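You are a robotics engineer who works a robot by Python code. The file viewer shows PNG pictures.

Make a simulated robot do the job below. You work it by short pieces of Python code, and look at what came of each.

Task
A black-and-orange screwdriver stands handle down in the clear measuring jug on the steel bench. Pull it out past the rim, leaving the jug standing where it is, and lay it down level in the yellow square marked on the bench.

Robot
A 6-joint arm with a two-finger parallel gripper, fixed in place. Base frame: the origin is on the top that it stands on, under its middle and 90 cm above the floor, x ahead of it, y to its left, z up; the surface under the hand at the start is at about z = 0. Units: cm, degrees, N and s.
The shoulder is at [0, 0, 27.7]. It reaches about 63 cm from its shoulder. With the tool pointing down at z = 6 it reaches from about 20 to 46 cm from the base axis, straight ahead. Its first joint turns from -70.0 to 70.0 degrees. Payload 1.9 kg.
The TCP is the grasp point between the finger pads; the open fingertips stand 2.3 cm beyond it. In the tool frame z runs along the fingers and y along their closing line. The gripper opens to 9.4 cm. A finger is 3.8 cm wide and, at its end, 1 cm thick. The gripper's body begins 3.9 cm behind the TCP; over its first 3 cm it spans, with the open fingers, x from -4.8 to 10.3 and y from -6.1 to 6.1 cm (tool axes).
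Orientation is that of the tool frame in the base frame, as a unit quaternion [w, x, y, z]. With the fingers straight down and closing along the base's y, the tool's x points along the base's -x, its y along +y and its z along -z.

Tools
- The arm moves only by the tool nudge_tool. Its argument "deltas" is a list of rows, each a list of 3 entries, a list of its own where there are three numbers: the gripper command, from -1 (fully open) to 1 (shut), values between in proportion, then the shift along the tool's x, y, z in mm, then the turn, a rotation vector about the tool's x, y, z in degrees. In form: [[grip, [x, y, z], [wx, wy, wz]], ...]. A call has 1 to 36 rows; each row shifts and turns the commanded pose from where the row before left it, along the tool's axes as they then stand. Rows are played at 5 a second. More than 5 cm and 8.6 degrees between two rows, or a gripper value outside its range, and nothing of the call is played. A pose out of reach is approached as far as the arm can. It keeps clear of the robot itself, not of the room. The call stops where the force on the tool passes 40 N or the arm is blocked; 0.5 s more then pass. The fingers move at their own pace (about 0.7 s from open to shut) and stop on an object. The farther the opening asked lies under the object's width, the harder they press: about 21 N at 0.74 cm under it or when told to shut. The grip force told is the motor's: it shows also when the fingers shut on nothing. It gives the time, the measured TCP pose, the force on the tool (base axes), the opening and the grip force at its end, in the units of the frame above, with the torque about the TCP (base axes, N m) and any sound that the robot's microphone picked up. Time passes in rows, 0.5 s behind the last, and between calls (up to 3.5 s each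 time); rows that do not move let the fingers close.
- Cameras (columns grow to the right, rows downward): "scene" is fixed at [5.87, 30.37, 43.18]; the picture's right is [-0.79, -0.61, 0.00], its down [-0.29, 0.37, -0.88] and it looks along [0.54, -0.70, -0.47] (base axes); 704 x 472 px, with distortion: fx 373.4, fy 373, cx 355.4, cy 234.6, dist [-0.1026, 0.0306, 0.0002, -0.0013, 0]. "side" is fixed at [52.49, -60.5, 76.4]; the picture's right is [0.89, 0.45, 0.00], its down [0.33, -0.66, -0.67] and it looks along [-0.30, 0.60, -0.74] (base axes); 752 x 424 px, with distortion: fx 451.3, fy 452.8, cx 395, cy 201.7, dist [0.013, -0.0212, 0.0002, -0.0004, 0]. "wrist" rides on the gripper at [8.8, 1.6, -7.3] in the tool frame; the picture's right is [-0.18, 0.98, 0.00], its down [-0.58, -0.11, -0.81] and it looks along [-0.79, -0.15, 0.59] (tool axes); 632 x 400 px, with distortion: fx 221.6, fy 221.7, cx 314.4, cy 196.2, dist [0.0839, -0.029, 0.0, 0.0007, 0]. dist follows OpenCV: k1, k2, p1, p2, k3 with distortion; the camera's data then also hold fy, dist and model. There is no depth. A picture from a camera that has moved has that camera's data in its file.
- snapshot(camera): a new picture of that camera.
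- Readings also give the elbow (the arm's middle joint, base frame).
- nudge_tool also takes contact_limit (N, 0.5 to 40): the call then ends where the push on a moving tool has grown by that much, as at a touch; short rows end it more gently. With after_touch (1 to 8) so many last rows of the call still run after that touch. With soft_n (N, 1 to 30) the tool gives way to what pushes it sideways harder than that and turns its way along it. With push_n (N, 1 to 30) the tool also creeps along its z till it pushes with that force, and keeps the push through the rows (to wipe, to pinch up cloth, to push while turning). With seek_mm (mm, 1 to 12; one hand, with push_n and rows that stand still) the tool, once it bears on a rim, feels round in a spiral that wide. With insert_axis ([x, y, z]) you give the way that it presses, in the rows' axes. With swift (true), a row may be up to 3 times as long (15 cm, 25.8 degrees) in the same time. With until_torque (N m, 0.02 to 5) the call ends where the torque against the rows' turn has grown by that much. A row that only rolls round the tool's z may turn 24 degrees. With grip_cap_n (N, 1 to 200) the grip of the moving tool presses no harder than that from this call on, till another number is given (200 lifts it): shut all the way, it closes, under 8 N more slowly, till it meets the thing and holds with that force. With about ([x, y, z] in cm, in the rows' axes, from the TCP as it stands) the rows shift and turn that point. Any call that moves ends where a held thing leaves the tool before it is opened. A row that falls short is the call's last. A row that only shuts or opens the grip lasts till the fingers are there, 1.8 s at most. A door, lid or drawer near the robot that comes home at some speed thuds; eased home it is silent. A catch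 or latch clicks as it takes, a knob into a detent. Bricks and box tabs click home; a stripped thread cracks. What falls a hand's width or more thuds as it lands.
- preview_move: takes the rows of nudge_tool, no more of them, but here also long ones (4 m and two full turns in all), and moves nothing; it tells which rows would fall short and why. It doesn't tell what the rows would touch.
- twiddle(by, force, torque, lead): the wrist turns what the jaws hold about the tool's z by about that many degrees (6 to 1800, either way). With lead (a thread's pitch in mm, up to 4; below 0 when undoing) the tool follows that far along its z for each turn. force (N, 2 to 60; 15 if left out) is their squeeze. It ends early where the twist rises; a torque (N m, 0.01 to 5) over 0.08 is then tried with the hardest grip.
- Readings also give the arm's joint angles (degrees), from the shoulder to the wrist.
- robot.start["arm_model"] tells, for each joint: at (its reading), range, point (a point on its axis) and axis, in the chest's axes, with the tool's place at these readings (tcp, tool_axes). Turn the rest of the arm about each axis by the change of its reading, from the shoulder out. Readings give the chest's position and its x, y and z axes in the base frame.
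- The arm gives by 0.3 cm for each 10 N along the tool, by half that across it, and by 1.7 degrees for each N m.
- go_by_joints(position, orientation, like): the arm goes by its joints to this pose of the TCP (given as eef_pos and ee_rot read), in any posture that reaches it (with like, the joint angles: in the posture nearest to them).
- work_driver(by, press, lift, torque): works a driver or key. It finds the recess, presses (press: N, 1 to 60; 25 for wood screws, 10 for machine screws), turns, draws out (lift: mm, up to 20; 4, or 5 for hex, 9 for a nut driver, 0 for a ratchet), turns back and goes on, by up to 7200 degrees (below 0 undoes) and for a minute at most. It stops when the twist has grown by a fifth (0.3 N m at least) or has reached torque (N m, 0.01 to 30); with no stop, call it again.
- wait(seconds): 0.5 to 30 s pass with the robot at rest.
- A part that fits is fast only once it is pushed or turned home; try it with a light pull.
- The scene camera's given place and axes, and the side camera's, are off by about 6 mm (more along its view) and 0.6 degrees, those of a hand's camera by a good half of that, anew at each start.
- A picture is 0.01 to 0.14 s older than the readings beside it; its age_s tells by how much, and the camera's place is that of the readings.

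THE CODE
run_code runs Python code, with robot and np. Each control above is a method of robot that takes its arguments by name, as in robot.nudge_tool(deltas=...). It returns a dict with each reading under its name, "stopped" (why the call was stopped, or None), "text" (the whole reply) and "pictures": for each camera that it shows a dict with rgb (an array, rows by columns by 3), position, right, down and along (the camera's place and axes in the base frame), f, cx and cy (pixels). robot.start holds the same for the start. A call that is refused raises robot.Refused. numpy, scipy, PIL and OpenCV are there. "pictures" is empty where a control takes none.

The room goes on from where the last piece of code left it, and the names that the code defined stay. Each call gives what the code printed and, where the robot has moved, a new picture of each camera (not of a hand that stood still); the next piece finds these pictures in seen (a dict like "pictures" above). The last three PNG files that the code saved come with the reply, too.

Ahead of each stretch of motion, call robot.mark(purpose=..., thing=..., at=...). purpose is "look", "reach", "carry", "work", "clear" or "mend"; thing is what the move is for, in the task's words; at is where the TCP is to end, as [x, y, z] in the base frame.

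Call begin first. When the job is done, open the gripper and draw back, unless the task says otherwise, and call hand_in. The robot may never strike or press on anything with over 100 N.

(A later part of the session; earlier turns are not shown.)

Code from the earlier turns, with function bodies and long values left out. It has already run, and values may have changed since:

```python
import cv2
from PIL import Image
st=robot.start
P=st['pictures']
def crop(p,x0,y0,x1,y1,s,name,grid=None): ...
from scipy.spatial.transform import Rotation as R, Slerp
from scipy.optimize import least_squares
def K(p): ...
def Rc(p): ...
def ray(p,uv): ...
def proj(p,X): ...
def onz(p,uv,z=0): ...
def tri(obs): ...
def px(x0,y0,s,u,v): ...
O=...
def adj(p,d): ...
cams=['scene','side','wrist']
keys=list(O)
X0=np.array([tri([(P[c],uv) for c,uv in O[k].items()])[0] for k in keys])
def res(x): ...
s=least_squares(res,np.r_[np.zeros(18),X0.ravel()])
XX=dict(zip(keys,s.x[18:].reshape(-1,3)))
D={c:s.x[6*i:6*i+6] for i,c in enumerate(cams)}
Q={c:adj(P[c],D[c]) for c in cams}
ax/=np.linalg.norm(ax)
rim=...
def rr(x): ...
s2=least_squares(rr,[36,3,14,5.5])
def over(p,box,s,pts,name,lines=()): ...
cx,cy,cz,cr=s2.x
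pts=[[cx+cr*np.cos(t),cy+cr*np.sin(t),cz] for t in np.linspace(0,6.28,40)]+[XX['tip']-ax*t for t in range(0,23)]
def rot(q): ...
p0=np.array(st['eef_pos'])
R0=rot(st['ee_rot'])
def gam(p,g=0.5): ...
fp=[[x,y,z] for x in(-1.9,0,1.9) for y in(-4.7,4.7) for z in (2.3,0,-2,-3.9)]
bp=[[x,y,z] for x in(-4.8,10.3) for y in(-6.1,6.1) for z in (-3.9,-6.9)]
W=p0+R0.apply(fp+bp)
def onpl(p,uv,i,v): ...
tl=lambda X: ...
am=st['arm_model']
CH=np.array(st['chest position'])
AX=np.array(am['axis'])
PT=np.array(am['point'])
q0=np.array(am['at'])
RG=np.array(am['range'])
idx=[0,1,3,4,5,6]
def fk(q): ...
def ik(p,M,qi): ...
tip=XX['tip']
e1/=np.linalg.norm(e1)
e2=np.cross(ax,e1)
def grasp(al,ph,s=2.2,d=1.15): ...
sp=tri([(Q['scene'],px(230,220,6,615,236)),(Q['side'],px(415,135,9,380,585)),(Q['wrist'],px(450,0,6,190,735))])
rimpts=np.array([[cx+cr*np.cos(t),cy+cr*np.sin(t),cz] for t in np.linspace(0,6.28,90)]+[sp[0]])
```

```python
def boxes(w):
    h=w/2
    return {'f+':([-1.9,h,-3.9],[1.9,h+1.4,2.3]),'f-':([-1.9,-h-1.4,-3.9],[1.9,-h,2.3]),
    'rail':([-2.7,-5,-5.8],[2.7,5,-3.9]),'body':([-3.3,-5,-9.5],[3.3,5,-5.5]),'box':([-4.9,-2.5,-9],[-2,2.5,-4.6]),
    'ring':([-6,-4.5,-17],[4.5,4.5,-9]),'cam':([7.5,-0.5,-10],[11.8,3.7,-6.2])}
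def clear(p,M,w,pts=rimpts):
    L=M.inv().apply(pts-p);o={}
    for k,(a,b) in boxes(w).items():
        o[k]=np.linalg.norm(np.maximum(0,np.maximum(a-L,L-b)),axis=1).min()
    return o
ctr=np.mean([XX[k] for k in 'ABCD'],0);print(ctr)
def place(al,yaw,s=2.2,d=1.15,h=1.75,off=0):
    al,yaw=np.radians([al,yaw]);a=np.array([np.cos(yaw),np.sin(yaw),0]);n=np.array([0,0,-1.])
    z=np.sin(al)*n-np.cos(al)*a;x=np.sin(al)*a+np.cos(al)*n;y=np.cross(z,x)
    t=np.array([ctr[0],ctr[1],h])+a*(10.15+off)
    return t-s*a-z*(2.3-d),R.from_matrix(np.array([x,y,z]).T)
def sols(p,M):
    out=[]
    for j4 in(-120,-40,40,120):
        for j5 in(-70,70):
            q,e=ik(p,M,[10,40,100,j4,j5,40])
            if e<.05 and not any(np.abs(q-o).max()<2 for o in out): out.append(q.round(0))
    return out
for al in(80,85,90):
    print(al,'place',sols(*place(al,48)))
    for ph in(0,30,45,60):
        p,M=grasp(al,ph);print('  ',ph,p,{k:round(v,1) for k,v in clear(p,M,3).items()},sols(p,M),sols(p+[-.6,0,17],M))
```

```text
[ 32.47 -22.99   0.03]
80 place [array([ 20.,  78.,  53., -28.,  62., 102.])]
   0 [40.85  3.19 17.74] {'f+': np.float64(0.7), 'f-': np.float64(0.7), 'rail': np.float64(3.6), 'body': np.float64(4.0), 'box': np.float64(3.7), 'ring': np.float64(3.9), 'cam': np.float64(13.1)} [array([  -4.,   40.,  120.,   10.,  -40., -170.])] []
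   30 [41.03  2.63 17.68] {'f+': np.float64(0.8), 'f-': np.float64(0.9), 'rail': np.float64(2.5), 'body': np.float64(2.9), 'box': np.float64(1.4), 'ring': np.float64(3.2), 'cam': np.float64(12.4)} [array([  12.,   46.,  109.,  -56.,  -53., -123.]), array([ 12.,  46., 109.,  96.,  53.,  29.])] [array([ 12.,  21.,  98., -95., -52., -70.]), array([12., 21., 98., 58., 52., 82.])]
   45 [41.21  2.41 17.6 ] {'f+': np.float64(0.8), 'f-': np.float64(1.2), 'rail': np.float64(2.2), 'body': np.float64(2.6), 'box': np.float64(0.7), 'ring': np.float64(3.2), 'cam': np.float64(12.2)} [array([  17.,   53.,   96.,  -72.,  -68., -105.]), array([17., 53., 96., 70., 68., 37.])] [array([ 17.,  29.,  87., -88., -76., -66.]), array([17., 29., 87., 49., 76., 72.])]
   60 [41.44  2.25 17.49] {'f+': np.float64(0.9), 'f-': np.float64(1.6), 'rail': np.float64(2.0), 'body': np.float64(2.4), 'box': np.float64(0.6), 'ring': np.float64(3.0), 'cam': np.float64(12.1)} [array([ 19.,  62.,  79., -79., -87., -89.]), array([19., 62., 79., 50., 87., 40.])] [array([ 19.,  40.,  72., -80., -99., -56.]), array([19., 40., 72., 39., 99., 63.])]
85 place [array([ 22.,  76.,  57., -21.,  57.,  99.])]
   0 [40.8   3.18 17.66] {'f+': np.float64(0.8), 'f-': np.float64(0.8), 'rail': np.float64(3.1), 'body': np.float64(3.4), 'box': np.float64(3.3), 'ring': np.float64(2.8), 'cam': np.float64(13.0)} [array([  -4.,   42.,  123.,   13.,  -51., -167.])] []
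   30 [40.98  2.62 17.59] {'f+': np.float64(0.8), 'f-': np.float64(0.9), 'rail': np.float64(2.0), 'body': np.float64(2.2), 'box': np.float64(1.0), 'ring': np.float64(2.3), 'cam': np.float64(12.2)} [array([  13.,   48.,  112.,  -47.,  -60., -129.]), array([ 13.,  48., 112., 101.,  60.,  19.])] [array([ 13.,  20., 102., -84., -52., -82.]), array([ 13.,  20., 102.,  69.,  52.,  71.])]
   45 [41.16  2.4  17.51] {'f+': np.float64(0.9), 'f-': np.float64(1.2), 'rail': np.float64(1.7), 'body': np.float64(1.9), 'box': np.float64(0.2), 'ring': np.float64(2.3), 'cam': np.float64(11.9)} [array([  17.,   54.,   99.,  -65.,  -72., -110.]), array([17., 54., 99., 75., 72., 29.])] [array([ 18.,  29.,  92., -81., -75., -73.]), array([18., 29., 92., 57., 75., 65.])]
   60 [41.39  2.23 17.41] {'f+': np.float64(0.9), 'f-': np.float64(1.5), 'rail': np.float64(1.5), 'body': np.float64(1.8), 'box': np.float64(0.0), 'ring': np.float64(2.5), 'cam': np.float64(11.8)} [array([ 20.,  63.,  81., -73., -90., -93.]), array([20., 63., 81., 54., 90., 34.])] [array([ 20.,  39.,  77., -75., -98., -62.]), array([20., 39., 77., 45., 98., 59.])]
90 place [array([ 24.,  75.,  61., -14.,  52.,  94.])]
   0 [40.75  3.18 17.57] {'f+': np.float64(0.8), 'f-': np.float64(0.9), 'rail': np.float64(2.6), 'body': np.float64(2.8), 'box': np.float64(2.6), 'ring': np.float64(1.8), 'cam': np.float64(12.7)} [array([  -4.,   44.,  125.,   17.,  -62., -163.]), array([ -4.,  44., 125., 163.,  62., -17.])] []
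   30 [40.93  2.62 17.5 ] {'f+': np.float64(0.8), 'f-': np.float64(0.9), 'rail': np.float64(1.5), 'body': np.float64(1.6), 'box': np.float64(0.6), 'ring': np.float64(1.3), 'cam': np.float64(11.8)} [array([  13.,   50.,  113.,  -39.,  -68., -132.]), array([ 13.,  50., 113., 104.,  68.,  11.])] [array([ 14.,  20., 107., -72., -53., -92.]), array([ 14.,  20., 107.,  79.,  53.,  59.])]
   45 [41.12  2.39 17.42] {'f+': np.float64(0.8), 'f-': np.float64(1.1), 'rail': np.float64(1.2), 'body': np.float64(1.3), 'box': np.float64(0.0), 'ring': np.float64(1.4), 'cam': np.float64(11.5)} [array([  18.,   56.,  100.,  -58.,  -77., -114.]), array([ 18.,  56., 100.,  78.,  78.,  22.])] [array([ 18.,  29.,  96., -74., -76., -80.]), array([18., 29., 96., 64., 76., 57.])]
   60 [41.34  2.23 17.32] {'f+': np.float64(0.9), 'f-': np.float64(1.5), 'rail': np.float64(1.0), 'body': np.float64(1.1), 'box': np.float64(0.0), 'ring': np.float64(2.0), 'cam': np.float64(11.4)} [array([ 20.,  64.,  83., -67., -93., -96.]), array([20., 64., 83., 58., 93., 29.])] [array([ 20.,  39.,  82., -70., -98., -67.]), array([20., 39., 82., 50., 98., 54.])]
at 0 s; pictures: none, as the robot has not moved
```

```python
AL,PH=80,28
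pg,Mg=grasp(AL,PH)
ppre=pg+Mg.apply([1.5,0,-3.5])
qs=np.array(st['joint angles'])[idx]
qg,_=ik(pg,Mg,[12,46,109,96,53,29]);qpre,e=ik(ppre,Mg,qg);print(pg,qg,ppre,qpre,e)
def G(w): return float(np.clip(1-2*w/9.4,-1,1))
def rows(p,M,path):
    out=[]
    for pn,Mn,g in path:
        out.append([float(g),[float(v) for v in M.inv().apply(pn-p)*10],[float(v) for v in np.degrees((M.inv()*Mn).as_rotvec())]]);p,M=pn,Mn
    return out
def prof(n,r=0.2):
    t=(np.arange(n)+.5)/n;v=np.minimum(1,np.minimum(t,1-t)/r);return np.cumsum(v)/v.sum()
sdpts=np.array([tip-ax*t for t in np.linspace(0,8,20)])
path=[]
a0,b0=fk(qs)
for u in prof(25,.18):
    q=qs+(qpre-qs)*u;a,b=fk(q);w=9.4+(3.2-9.4)*np.clip((u-.2)/.5,0,1)
    a=a+(p0-a0)*(1-u)+np.array([0,0,1.5*np.sin(np.pi*u)])
    path.append((a,b,G(w)))
    print(a,round(min(clear(a,b,w).values()),1),round(min(clear(a,b,w,sdpts).values()),1))
path[-1]=(ppre,Mg,G(3.2))
rw=rows(p0,R0,path)
print(max(np.linalg.norm(r[1]) for r in rw),max(np.linalg.norm(r[2]) for r in rw))
print([round(min(clear(ppre+(pg-ppre)*u,Mg,3.2).values()),1) for u in np.linspace(0,1,8)])
print(robot.preview_move(deltas=rw+rows(ppre,Mg,[(pg,Mg,G(3.2)),(pg+[-.6,0,17],Mg,1)]))['text'])
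```

```text
[41.01  2.67 17.69] [ 11.33  45.11 110.72 100.43  51.45  27.02] [39.53  1.05 20.8 ] [ 14.99  37.91 114.1   92.82  51.68  32.88] 2.4555868775467145e-11
[ 22.53 -23.85  33.52] 24.1 30.5
[ 23.09 -23.32  33.24] 23.5 29.6
[ 24.01 -22.41  32.81] 22.5 28.2
[ 25.24 -21.1   32.26] 21.2 26.4
[ 26.74 -19.37  31.65] 19.9 24.2
[ 28.16 -17.63  31.13] 18.8 22.2
[ 29.48 -15.9   30.7 ] 17.9 20.6
[ 30.71 -14.19  30.34] 17.1 19.3
[ 31.87 -12.54  30.02] 16.1 18.0
[ 32.94 -10.94  29.73] 14.3 16.8
[33.94 -9.43 29.44] 12.7 15.7
[34.87 -8.01 29.14] 11.5 14.6
[35.72 -6.69 28.8 ] 10.4 13.4
[36.5  -5.47 28.41] 9.6 12.2
[37.21 -4.36 27.94] 9.2 10.7
[37.85 -3.35 27.38] 8.8 9.3
[38.4  -2.45 26.72] 8.5 7.9
[38.86 -1.64 25.96] 8.2 6.7
[39.22 -0.93 25.08] 7.7 5.6
[39.47 -0.3  24.09] 7.0 4.6
[39.61  0.25 22.99] 5.9 3.8
[39.63  0.63 22.07] 4.8 3.2
[39.59  0.87 21.37] 3.9 2.8
[39.55  1.01 20.94] 3.4 2.6
[39.53  1.05 20.8 ] 3.2 2.5
23.66168071530595 9.539028379336953
[np.float64(3.2), np.float64(2.8), np.float64(2.4), np.float64(2.0), np.float64(1.6), np.float64(1.3), np.float64(1.0), np.float64(0.8)]
every row is in reach
at 0 s; pictures: scene, wrist, side
```

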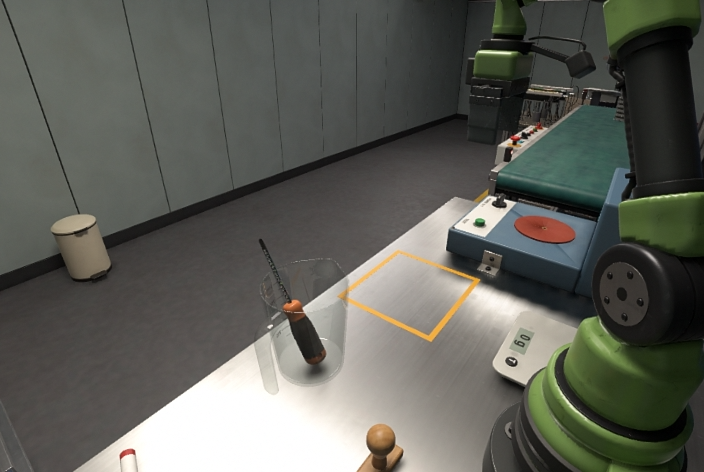

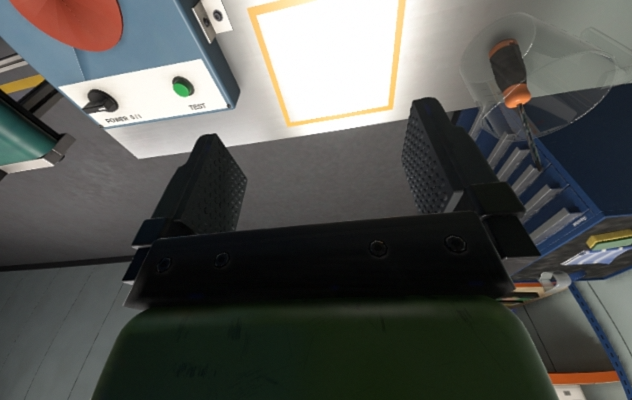

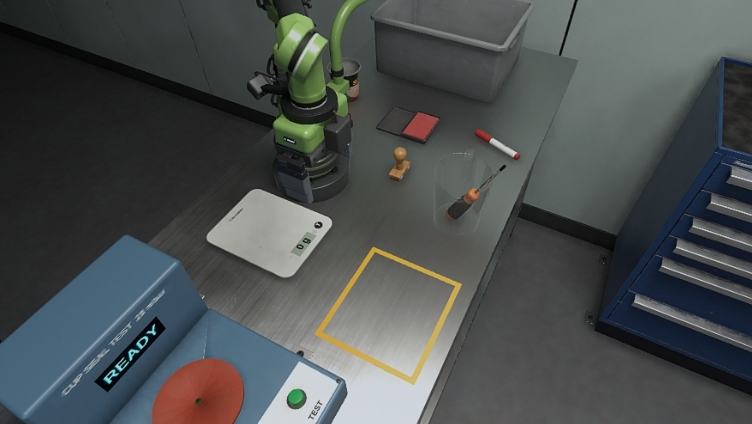

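```python
path=[]
for u in prof(29,.16):
    q=qs+(qpre-qs)*u;a,b=fk(q);w=9.4+(3.2-9.4)*np.clip((u-.2)/.5,0,1)
    a=a+(p0-a0)*(1-u)+np.array([0,0,1.5*np.sin(np.pi*u)])
    path.append((a,b,G(w)))
path[-1]=(ppre,Mg,G(3.2))
rw=rows(p0,R0,path);print(max(np.linalg.norm(r[2]) for r in rw))
robot.mark(purpose='reach',thing='screwdriver',at=[float(v) for v in pg])
r=robot.nudge_tool(deltas=rw);print(r['text'])
pc,Mc=ppre,Mg
print(np.array(r['eef_pos'])-pc,np.degrees((Mc.inv()*rot(r['ee_rot'])).as_rotvec()))
```

```text
8.00776349839072
t: 6.2
eef_pos: [39.52, 0.96, 20.79]
ee_rot: [-0.209, 0.859, 0.177, 0.432]
ft_force: [-0.3, -0.5, 0.4]
wrist_torque: [0.0, -0.01, -0.01]
opening: 3.36
gripper_force: 0.2
joint angles: [14.9, 37.8, 0.0, 114.1, 93.1, 51.5, 32.9]
elbow: [17.05, -4.78, 46.69]
joints allow a turn about the tool's z of: [140.0, -200.0]
chest position: [-0.0, 0.04, 27.69]
chest axes: [[1.0, 0.0, 0.0], [0.0, 1.0, 0.0], [0.0, 0.0, 1.0]]
[-0.01 -0.09 -0.01] [-0.24  0.03  0.12]
at 6 s; pictures: scene, wrist, side
```

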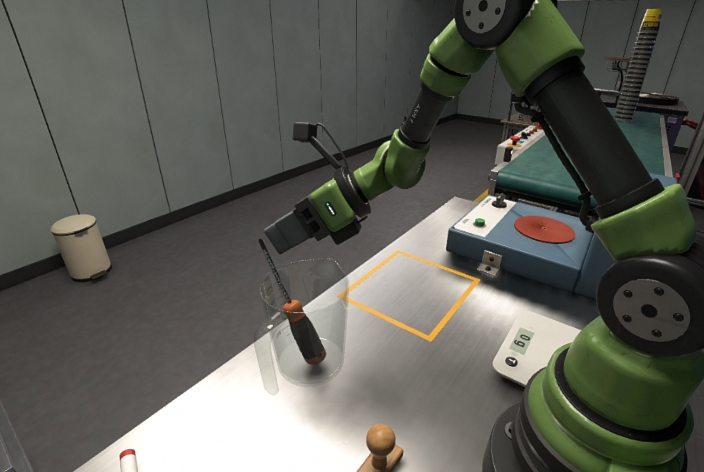

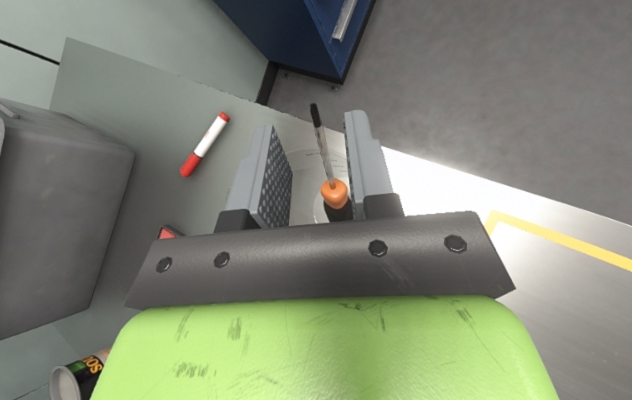

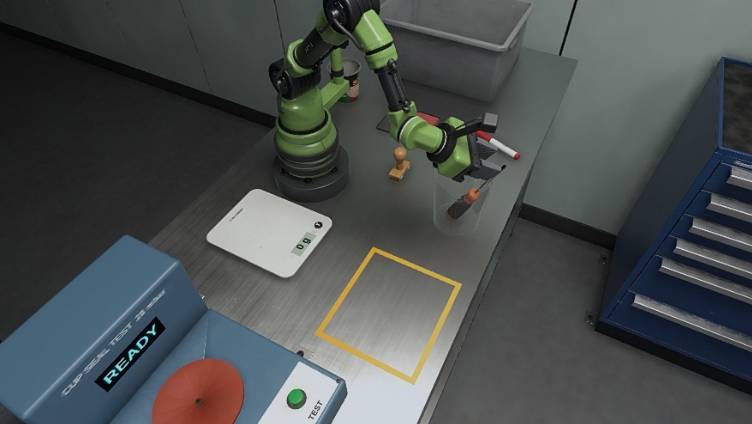

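```python
S1={c:seen[c] for c in cams};r1=r
def fpts(r):
    h=r['opening']/2
    return np.array(r['eef_pos'])+rot(r['ee_rot']).apply([[x,y,z] for x in(-1.9,1.9) for y in(-h,h) for z in (2.3,-2.3)])
pts=list(fpts(r))+[tip-ax*t for t in range(0,11)]
over(adj(S1['wrist'],D['wrist']),(230,85,400,240),7,pts,'a.png')
over(adj(S1['scene'],D['scene']),(245,190,375,320),8,pts,'b.png')
over(adj(S1['side'],D['side']),(440,125,525,205),12,pts,'c.png')
```

```text
at 6 s; pictures: a.png, b.png, c.png
```

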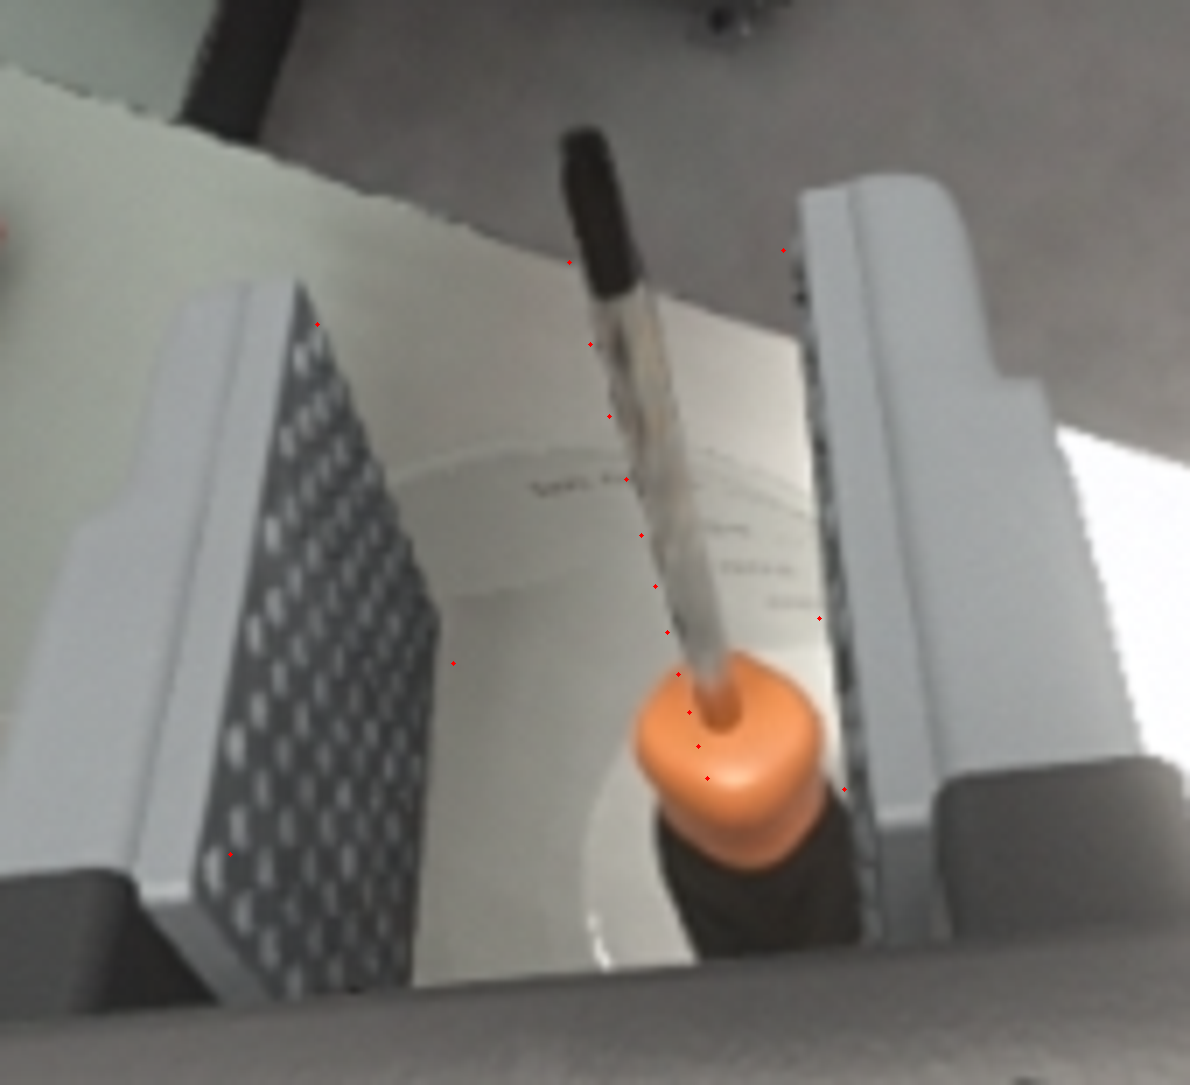

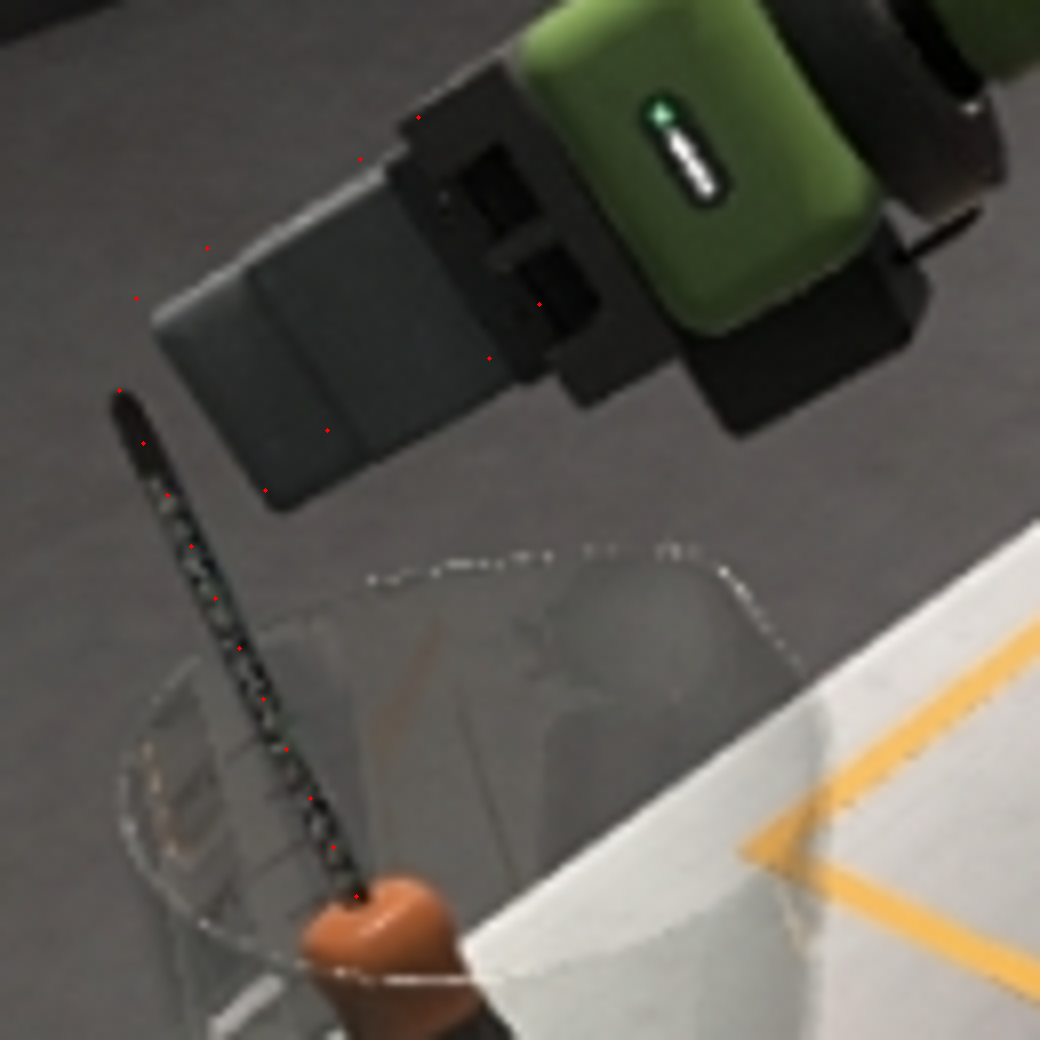

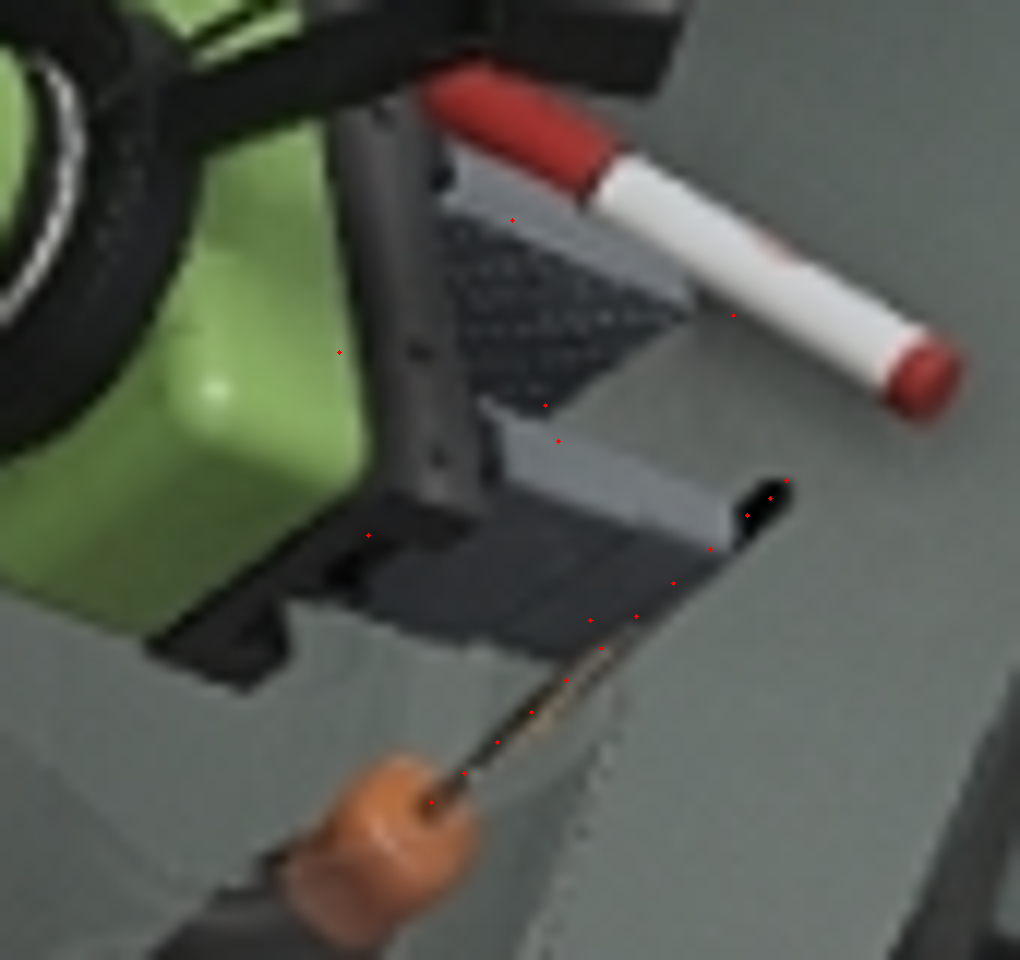

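```python
over(adj(S1['wrist'],D['wrist']),(470,190,632,290),7,[XX['B']],'a.png')
crop(gam(P['wrist']),170,120,270,235,9,'b.png')
crop(gam(P['wrist']),385,85,485,215,8,'c.png')
```

```text
at 6 s; pictures: a.png, b.png, c.png
```

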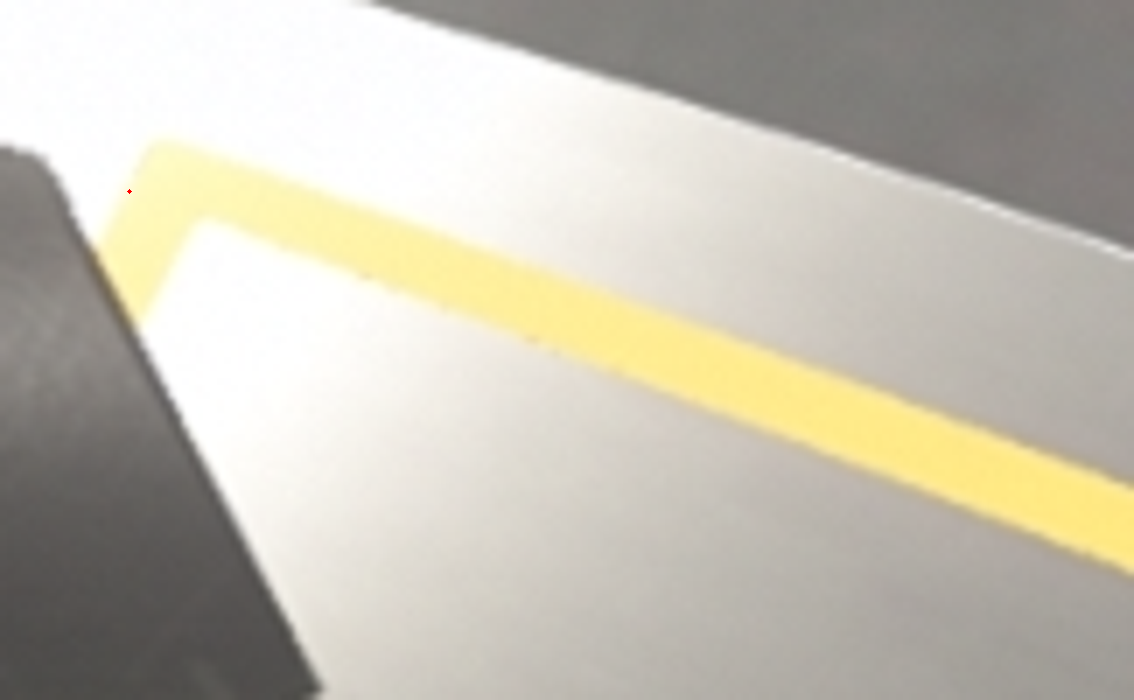

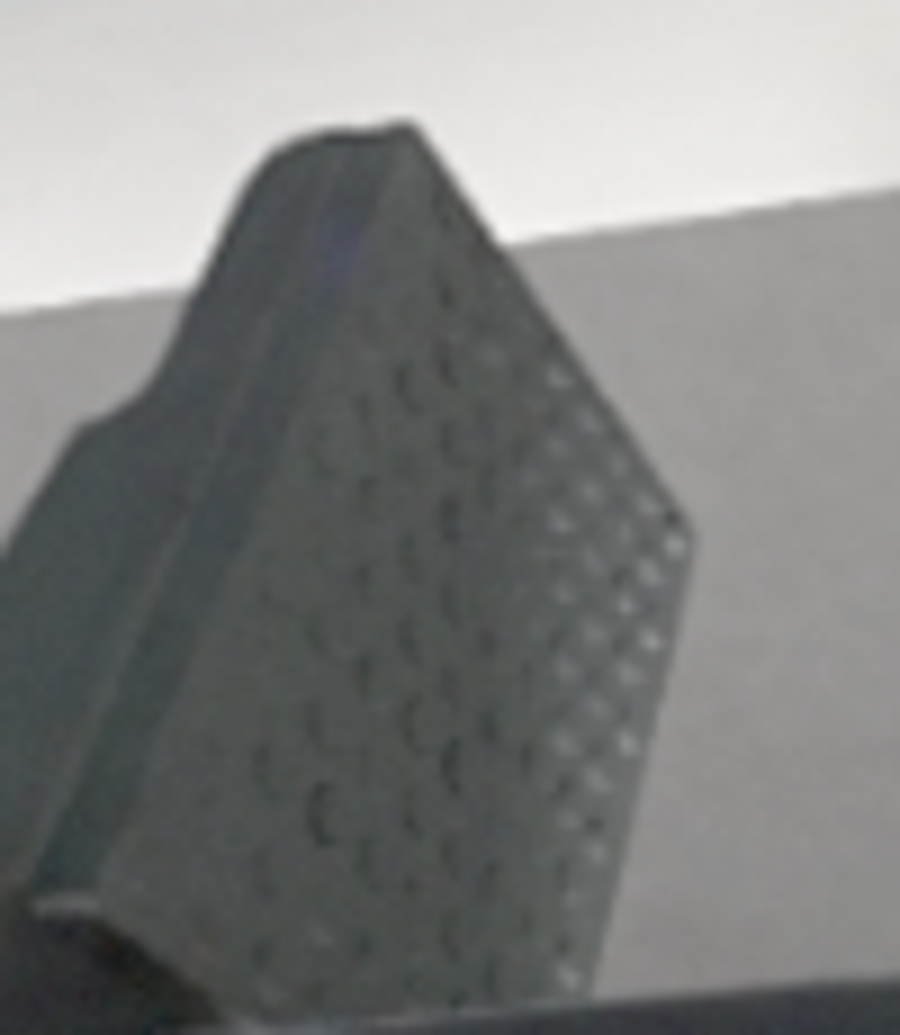

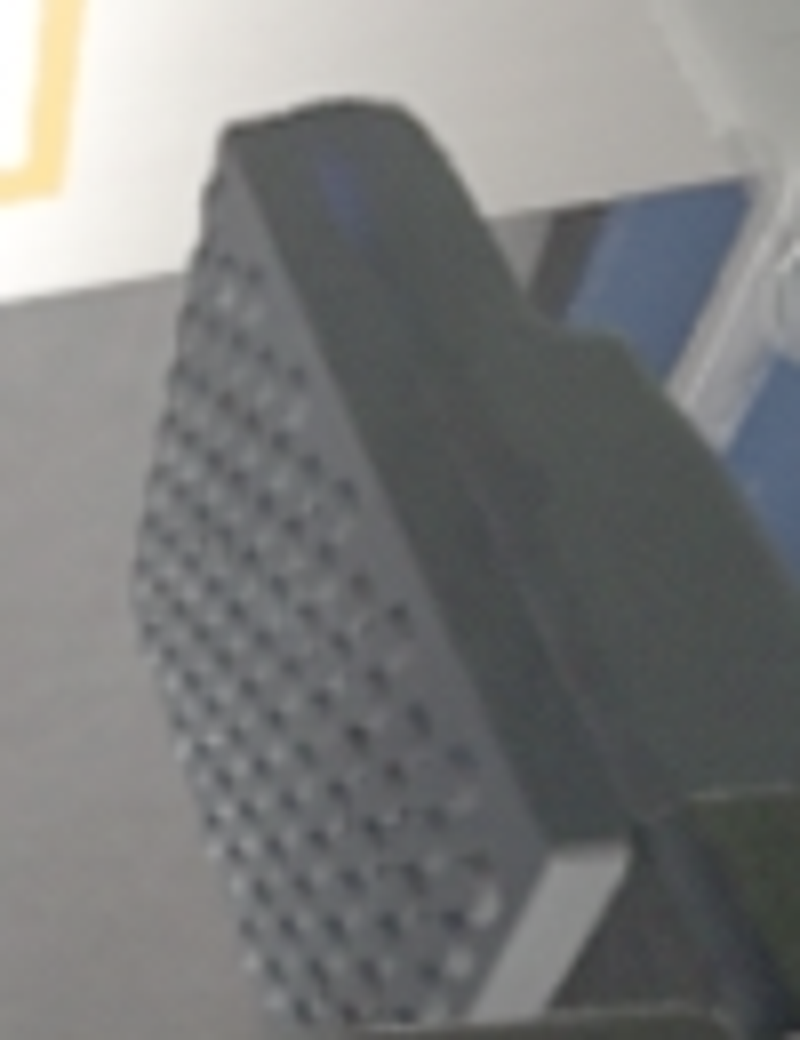

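```python
p1=np.array(r1['eef_pos']);R1=rot(r1['ee_rot'])
obs=[(k,c,P[c],uv) for k in O for c,uv in O[k].items()]
obs+=[('tip','wrist',S1['wrist'],px(230,85,7,582,135)),('jun','wrist',S1['wrist'],px(230,85,7,720,712)),('B','wrist',S1['wrist'],px(470,190,7,157,134))]
# pad corners: (cam,pic,pose,opening,(sx,sy,sz),uv,sigma)
fo=[('wrist',P['wrist'],p0,R0,9.42,(1,-1,1),px(170,120,9,413,119),.6),('wrist',P['wrist'],p0,R0,9.42,(-1,-1,1),px(170,120,9,698,530),.6),
('wrist',P['wrist'],p0,R0,9.42,(1,-1,-1),px(170,120,9,97,900),.6),
('wrist',P['wrist'],p0,R0,9.42,(1,1,1),px(385,85,8,223,124),.6),('wrist',P['wrist'],p0,R0,9.42,(-1,1,1),px(385,85,8,130,598),.8),('wrist',P['wrist'],p0,R0,9.42,(1,1,-1),px(385,85,8,553,846),.6),
('wrist',S1['wrist'],p1,R1,3.36,(1,-1,1),px(230,85,7,299,280),.6),('wrist',S1['wrist'],p1,R1,3.36,(-1,-1,1),px(230,85,7,440,615),.6),('wrist',S1['wrist'],p1,R1,3.36,(1,-1,-1),px(230,85,7,190,893),.6),
('wrist',S1['wrist'],p1,R1,3.36,(1,1,1),px(230,85,7,802,191),.6),('wrist',S1['wrist'],p1,R1,3.36,(1,1,-1),px(230,85,7,877,820),.6),
('side',S1['side'],p1,R1,3.36,(1,-1,1),px(440,125,12,695,315),.7)]
def res2(x):
    r=[];Dd={c:x[6*i:6*i+6] for i,c in enumerate(cams)}
    X=dict(zip(keys,x[18:36].reshape(-1,3)));fx,fy,fz,fb=x[36:40]
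    for k,c,pic,uv in obs: r+=list((proj(adj(pic,Dd[c]),X[k])[0]-uv)/(0.5 if k in 'ABCD' else 0.7))
    for c,pic,p,M,w,sg,uv,sig in fo:
        Y=p+M.apply([sg[0]*fx,sg[1]*(w/2+fy),fz if sg[2]>0 else fb]);r+=list((proj(adj(pic,Dd[c]),Y)[0]-uv)/sig)
    for k in 'ABCD': r.append((X[k][2]-0.03)/0.15)
    r+=[(fx-1.85)/.08,(fy-.05)/.1,(fz-2.28)/.06,(fb+2.3)/.3]
    for i,c in enumerate(cams):
        r+=list(x[6*i:6*i+6]/((0.6 if c=='wrist' else 1)*np.array([.4,.4,.7,.45,.45,.45])))
    return np.array(r)
s=least_squares(res2,np.r_[np.zeros(18),X0.ravel(),1.9,0,2.3,-2.3])
print(s.cost,s.x[:18].reshape(3,6),s.x[36:],s.fun)
X2=dict(zip(keys,s.x[18:36].reshape(-1,3)));print(X2)
D={c:s.x[6*i:6*i+6] for i,c in enumerate(cams)};Q={c:adj(P[c],D[c]) for c in cams}
tip=X2['tip'];ax=tip-X2['jun'];print(np.linalg.norm(ax));ax/=np.linalg.norm(ax);print(ax)
s2=least_squares(rr,[36,3,14,5.5]);print(s2.x);cx,cy,cz,cr=s2.x
rimpts=np.array([[cx+cr*np.cos(t),cy+cr*np.sin(t),cz] for t in np.linspace(0,6.28,90)]+[tri([(Q['scene'],px(230,220,6,615,236)),(Q['side'],px(415,135,9,380,585)),(Q['wrist'],px(450,0,6,190,735))])[0]])
pts=list(fpts(r1))+[tip-ax*t for t in range(0,21)]+list(rimpts)
over(adj(S1['wrist'],D['wrist']),(230,85,400,240),7,pts,'a.png')
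over(adj(S1['scene'],D['scene']),(245,190,375,380),6,pts,'b.png')
over(adj(S1['side'],D['side']),(430,125,525,225),11,pts,'c.png')
```

```text
42.44741353752021 [[-0.24 -0.11 -0.82  0.06  0.23  0.08]
 [ 0.08  0.01 -0.32 -0.02  0.12 -0.27]
 [ 0.02  0.22  0.52 -0.33 -0.01  0.03]] [ 1.84  0.09  2.29 -2.82] [-0.18 -0.12 -0.25 -0.14  0.26 -0.2  -0.05  0.36  0.44  0.01  0.06  0.17
  0.13  0.14  0.04 -0.18  0.37  0.1   0.23 -0.08 -0.07  0.13 -0.37 -0.06
  0.07  0.32 -0.53  0.47 -0.24  0.11  0.29 -0.21 -0.57  0.17 -0.37  0.29
 -0.39  0.38 -0.04 -0.07  1.06 -2.22  0.43 -1.24  0.92 -2.71  0.79 -3.01
  1.08 -2.12  0.6  -1.69 -0.48  1.55 -1.14  3.13 -0.41  1.83 -1.33  3.29
 -0.87  2.53 -0.42 -0.53 -0.25 -0.03  0.44 -0.11 -0.17  0.38  0.21 -1.74
 -0.61 -0.28 -1.17  0.13  0.5   0.19  0.2   0.03 -0.46 -0.05  0.26 -0.61
  0.08  0.93  1.25 -1.22 -0.02  0.1 ]
{'A': array([ 23.02, -11.98,  -0.01]), 'B': array([ 43.06, -12.03,   0.03]), 'C': array([ 43.07, -34.  ,   0.1 ]), 'D': array([ 23.09, -34.07,   0.01]), 'tip': array([43.38,  3.42, 19.11]), 'jun': array([38.96,  3.08, 10.01])}
10.12617789635776
[0.44 0.03 0.9 ]
[35.96  2.67 14.37  5.95]
at 6 s; pictures: a.png, b.png, c.png
```

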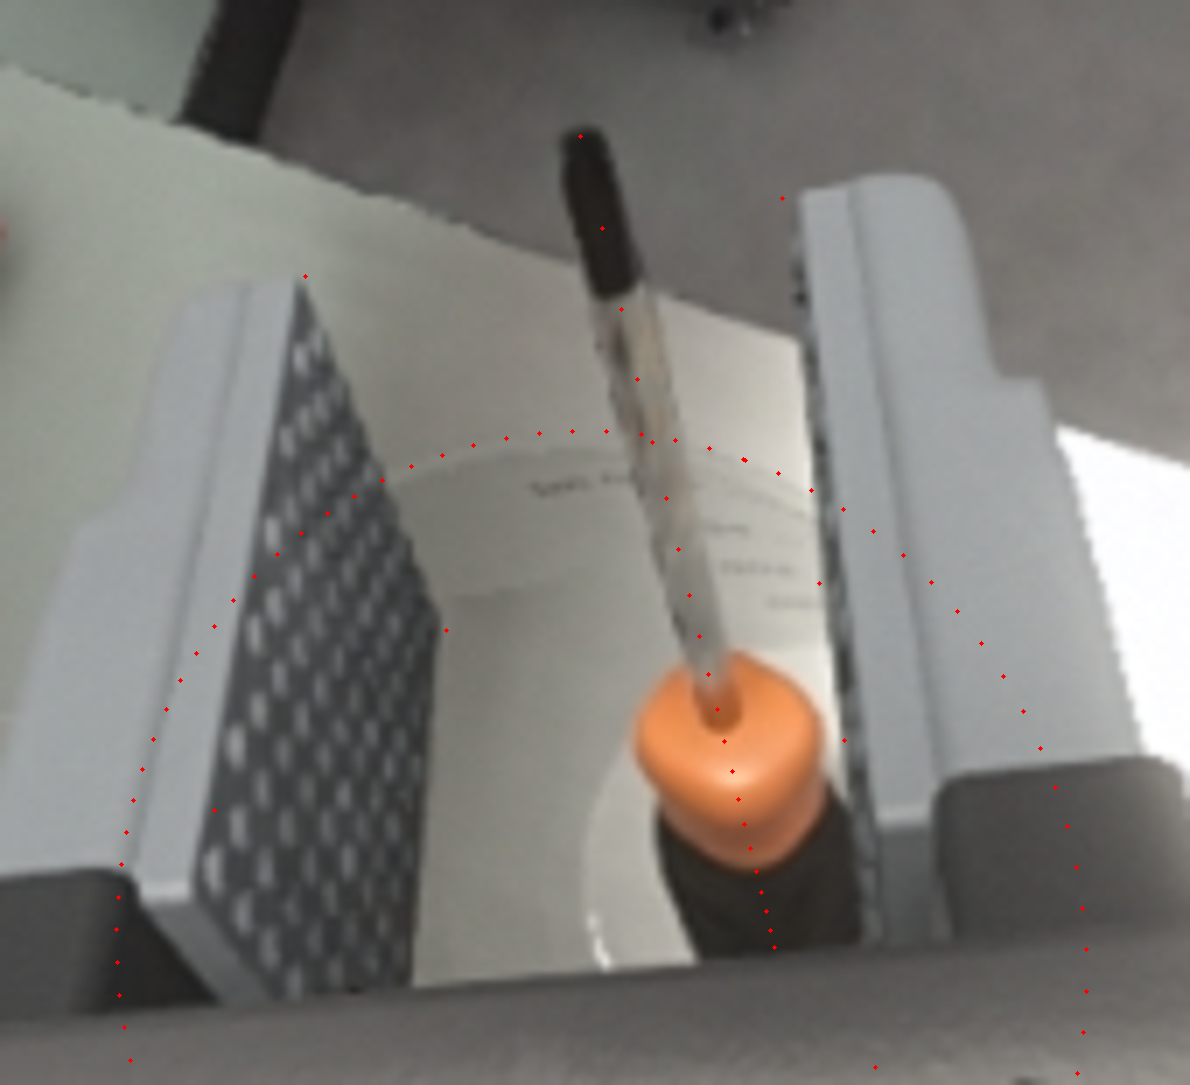

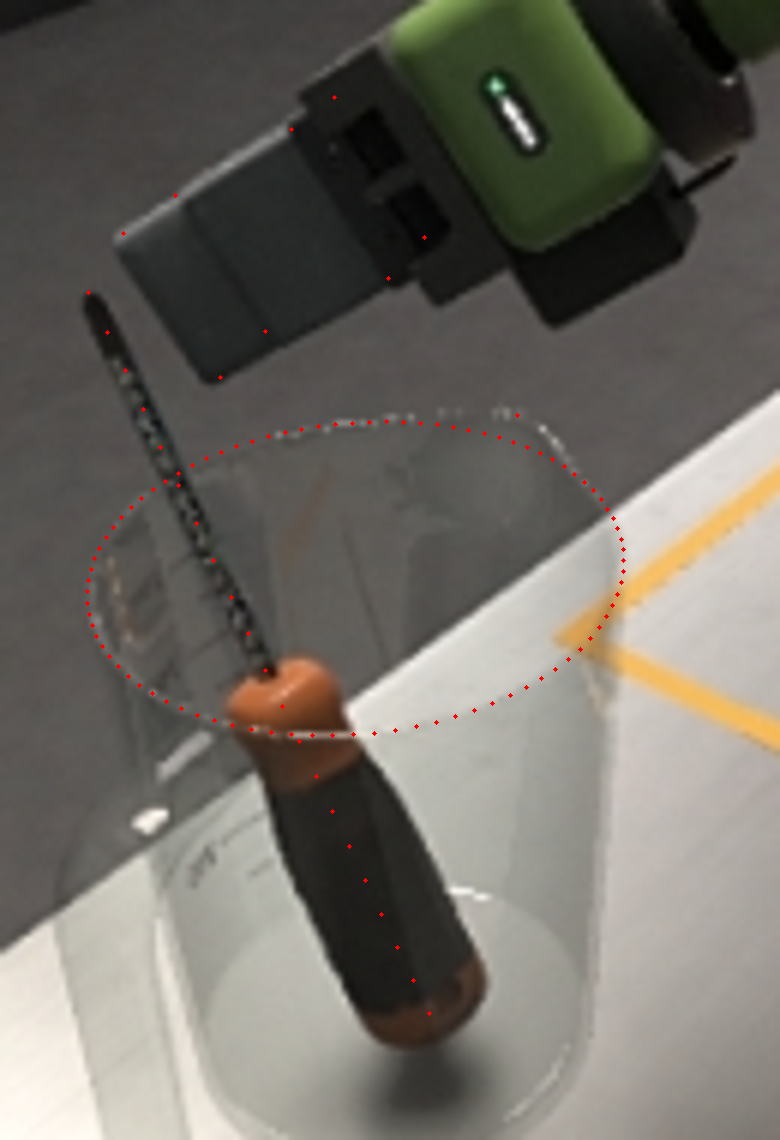

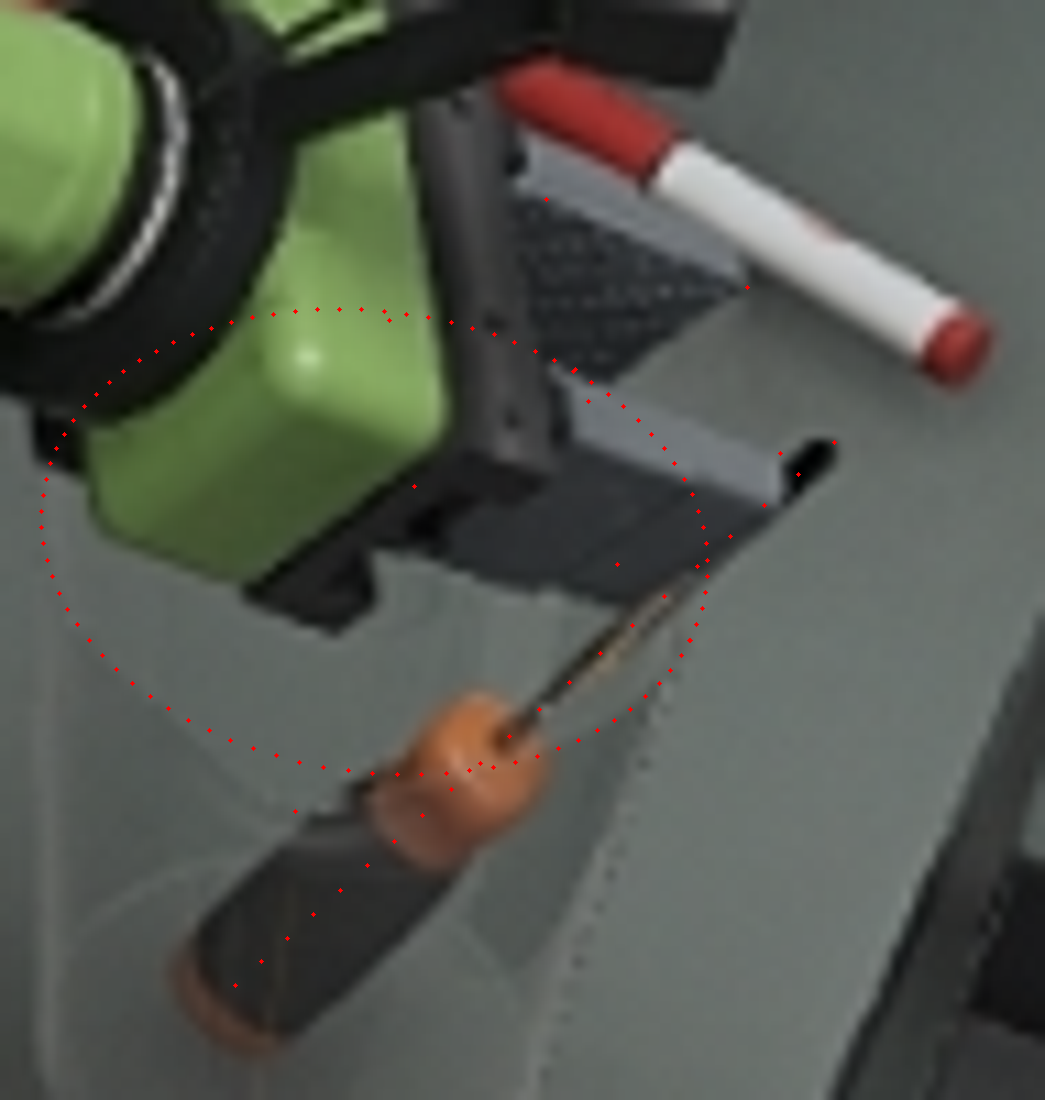

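```python
def res2(x):
    r=[];Dd={c:x[6*i:6*i+6] for i,c in enumerate(cams)}
    X=dict(zip(keys,x[18:36].reshape(-1,3)));fx,fy,fz,fb,dz,dy,dx=x[36:43]
    for k,c,pic,uv in obs: r+=list((proj(adj(pic,Dd[c]),X[k])[0]-uv)/(0.5 if k in 'ABCD' else 0.7))
    for c,pic,p,M,w,sg,uv,sig in fo:
        n=w<9
        Y=p+M.apply([sg[0]*fx+dx*n,sg[1]*(w/2+fy+dy*n),dz*n+(fz if sg[2]>0 else fb)]);r+=list((proj(adj(pic,Dd[c]),Y)[0]-uv)/sig)
    for k in 'ABCD': r.append((X[k][2]-0.03)/0.15)
    r+=[(fx-1.85)/.08,(fy-.05)/.1,(fz-2.28)/.06,(fb+2.3)/.5,dx/.1]
    for i,c in enumerate(cams):
        r+=list(x[6*i:6*i+6]/((0.6 if c=='wrist' else 1)*np.array([.4,.4,.7,.45,.45,.45])))
    return np.array(r)
s=least_squares(res2,np.r_[np.zeros(18),X0.ravel(),1.9,0,2.3,-2.3,0,0,0])
print(s.cost,s.x[:18].reshape(3,6),s.x[36:],s.fun)
X2=dict(zip(keys,s.x[18:36].reshape(-1,3)));print(X2)
D={c:s.x[6*i:6*i+6] for i,c in enumerate(cams)};Q={c:adj(P[c],D[c]) for c in cams}
tip=X2['tip'];ax=tip-X2['jun'];print(np.linalg.norm(ax));ax/=np.linalg.norm(ax);print(ax)
s2=least_squares(rr,[36,3,14,5.5]);print(s2.x);cx,cy,cz,cr=s2.x
rimpts=np.array([[cx+cr*np.cos(t),cy+cr*np.sin(t),cz] for t in np.linspace(0,6.28,90)]+[tri([(Q['scene'],px(230,220,6,615,236)),(Q['side'],px(415,135,9,380,585)),(Q['wrist'],px(450,0,6,190,735))])[0]])
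print('in tool',R1.inv().apply(tip-p1),R1.inv().apply(ax))
# rectified views of the screwdriver
def rect(p,t,a,sc=50):
    v=t-a*15-p['position'];n=np.cross(a,v);n/=np.linalg.norm(n)
    ss,ww=np.meshgrid(np.arange(-1*sc,22*sc)/sc,np.arange(-3*sc,3*sc)/sc)
    X=t-ss[...,None]*a+ww[...,None]*n
    uv=proj(p,X.reshape(-1,3)).reshape(*ss.shape,2).astype(np.float32)
    im=cv2.remap(gam(p,.7)['rgb'],uv[...,0],uv[...,1],cv2.INTER_CUBIC)
    for s_ in range(0,22):
        for w_ in(-2,-1.5,0,1.5,2): cv2.circle(im,(int((s_+1)*sc),int((w_+3)*sc)),1,(255,0,0),-1)
    print('width dir in tool',R1.inv().apply(n))
    return im
Image.fromarray(np.vstack([rect(Q[c],tip,ax) for c in cams])).save('a.png')
crop(gam(S1['wrist'],.6),310,170,365,230,16,'b.png')
```

```text
15.10734218324003 [[-0.28 -0.09 -0.74  0.04  0.22  0.08]
 [ 0.12  0.02 -0.17 -0.02  0.13 -0.24]
 [ 0.01  0.17  0.65 -0.32  0.07  0.09]] [ 1.82  0.03  2.26 -2.81  0.14  0.06  0.01] [-0.24 -0.13 -0.33 -0.16  0.24 -0.15 -0.09  0.3   0.62 -0.02  0.14  0.18
  0.15  0.1   0.02 -0.09  0.37  0.03  0.28 -0.05 -0.06  0.09 -0.29 -0.04
 -0.08  0.35 -0.25  0.38 -0.32  0.11  0.27 -0.15 -0.46  0.2  -0.21  0.18
 -0.31  0.43  0.09 -0.06  1.05 -0.68  0.41  0.    0.87  0.19  0.31 -1.37
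  0.78 -1.23  0.75  1.21 -0.74 -0.06 -1.54  1.46 -0.25 -0.93 -1.3   1.46
 -0.52 -0.63 -0.16 -0.46 -0.29 -0.17  0.33 -0.11 -0.43 -0.23 -0.27 -1.02
  0.11 -0.7  -0.23 -1.05  0.09  0.48  0.17  0.31  0.06 -0.24 -0.04  0.3
 -0.53  0.02  0.72  1.55 -1.19  0.25  0.33]
{'A': array([ 23.07, -11.93,  -0.01]), 'B': array([ 43.08, -11.99,   0.  ]), 'C': array([ 43.08, -33.93,   0.08]), 'D': array([ 23.14, -33.99,   0.01]), 'tip': array([43.4 ,  3.43, 19.07]), 'jun': array([39.01,  3.09,  9.97])}
10.109496514364784
[0.43 0.03 0.9 ]
[36.    2.68 14.33  5.94]
in tool [1.09 0.14 4.79] [ 0.98 -0.   -0.18]
width dir in tool [ 0.16 -0.45  0.88]
width dir in tool [-0.13 -0.72 -0.68]
width dir in tool [-0.02 -1.   -0.08]
at 6 s; pictures: a.png, b.png
```

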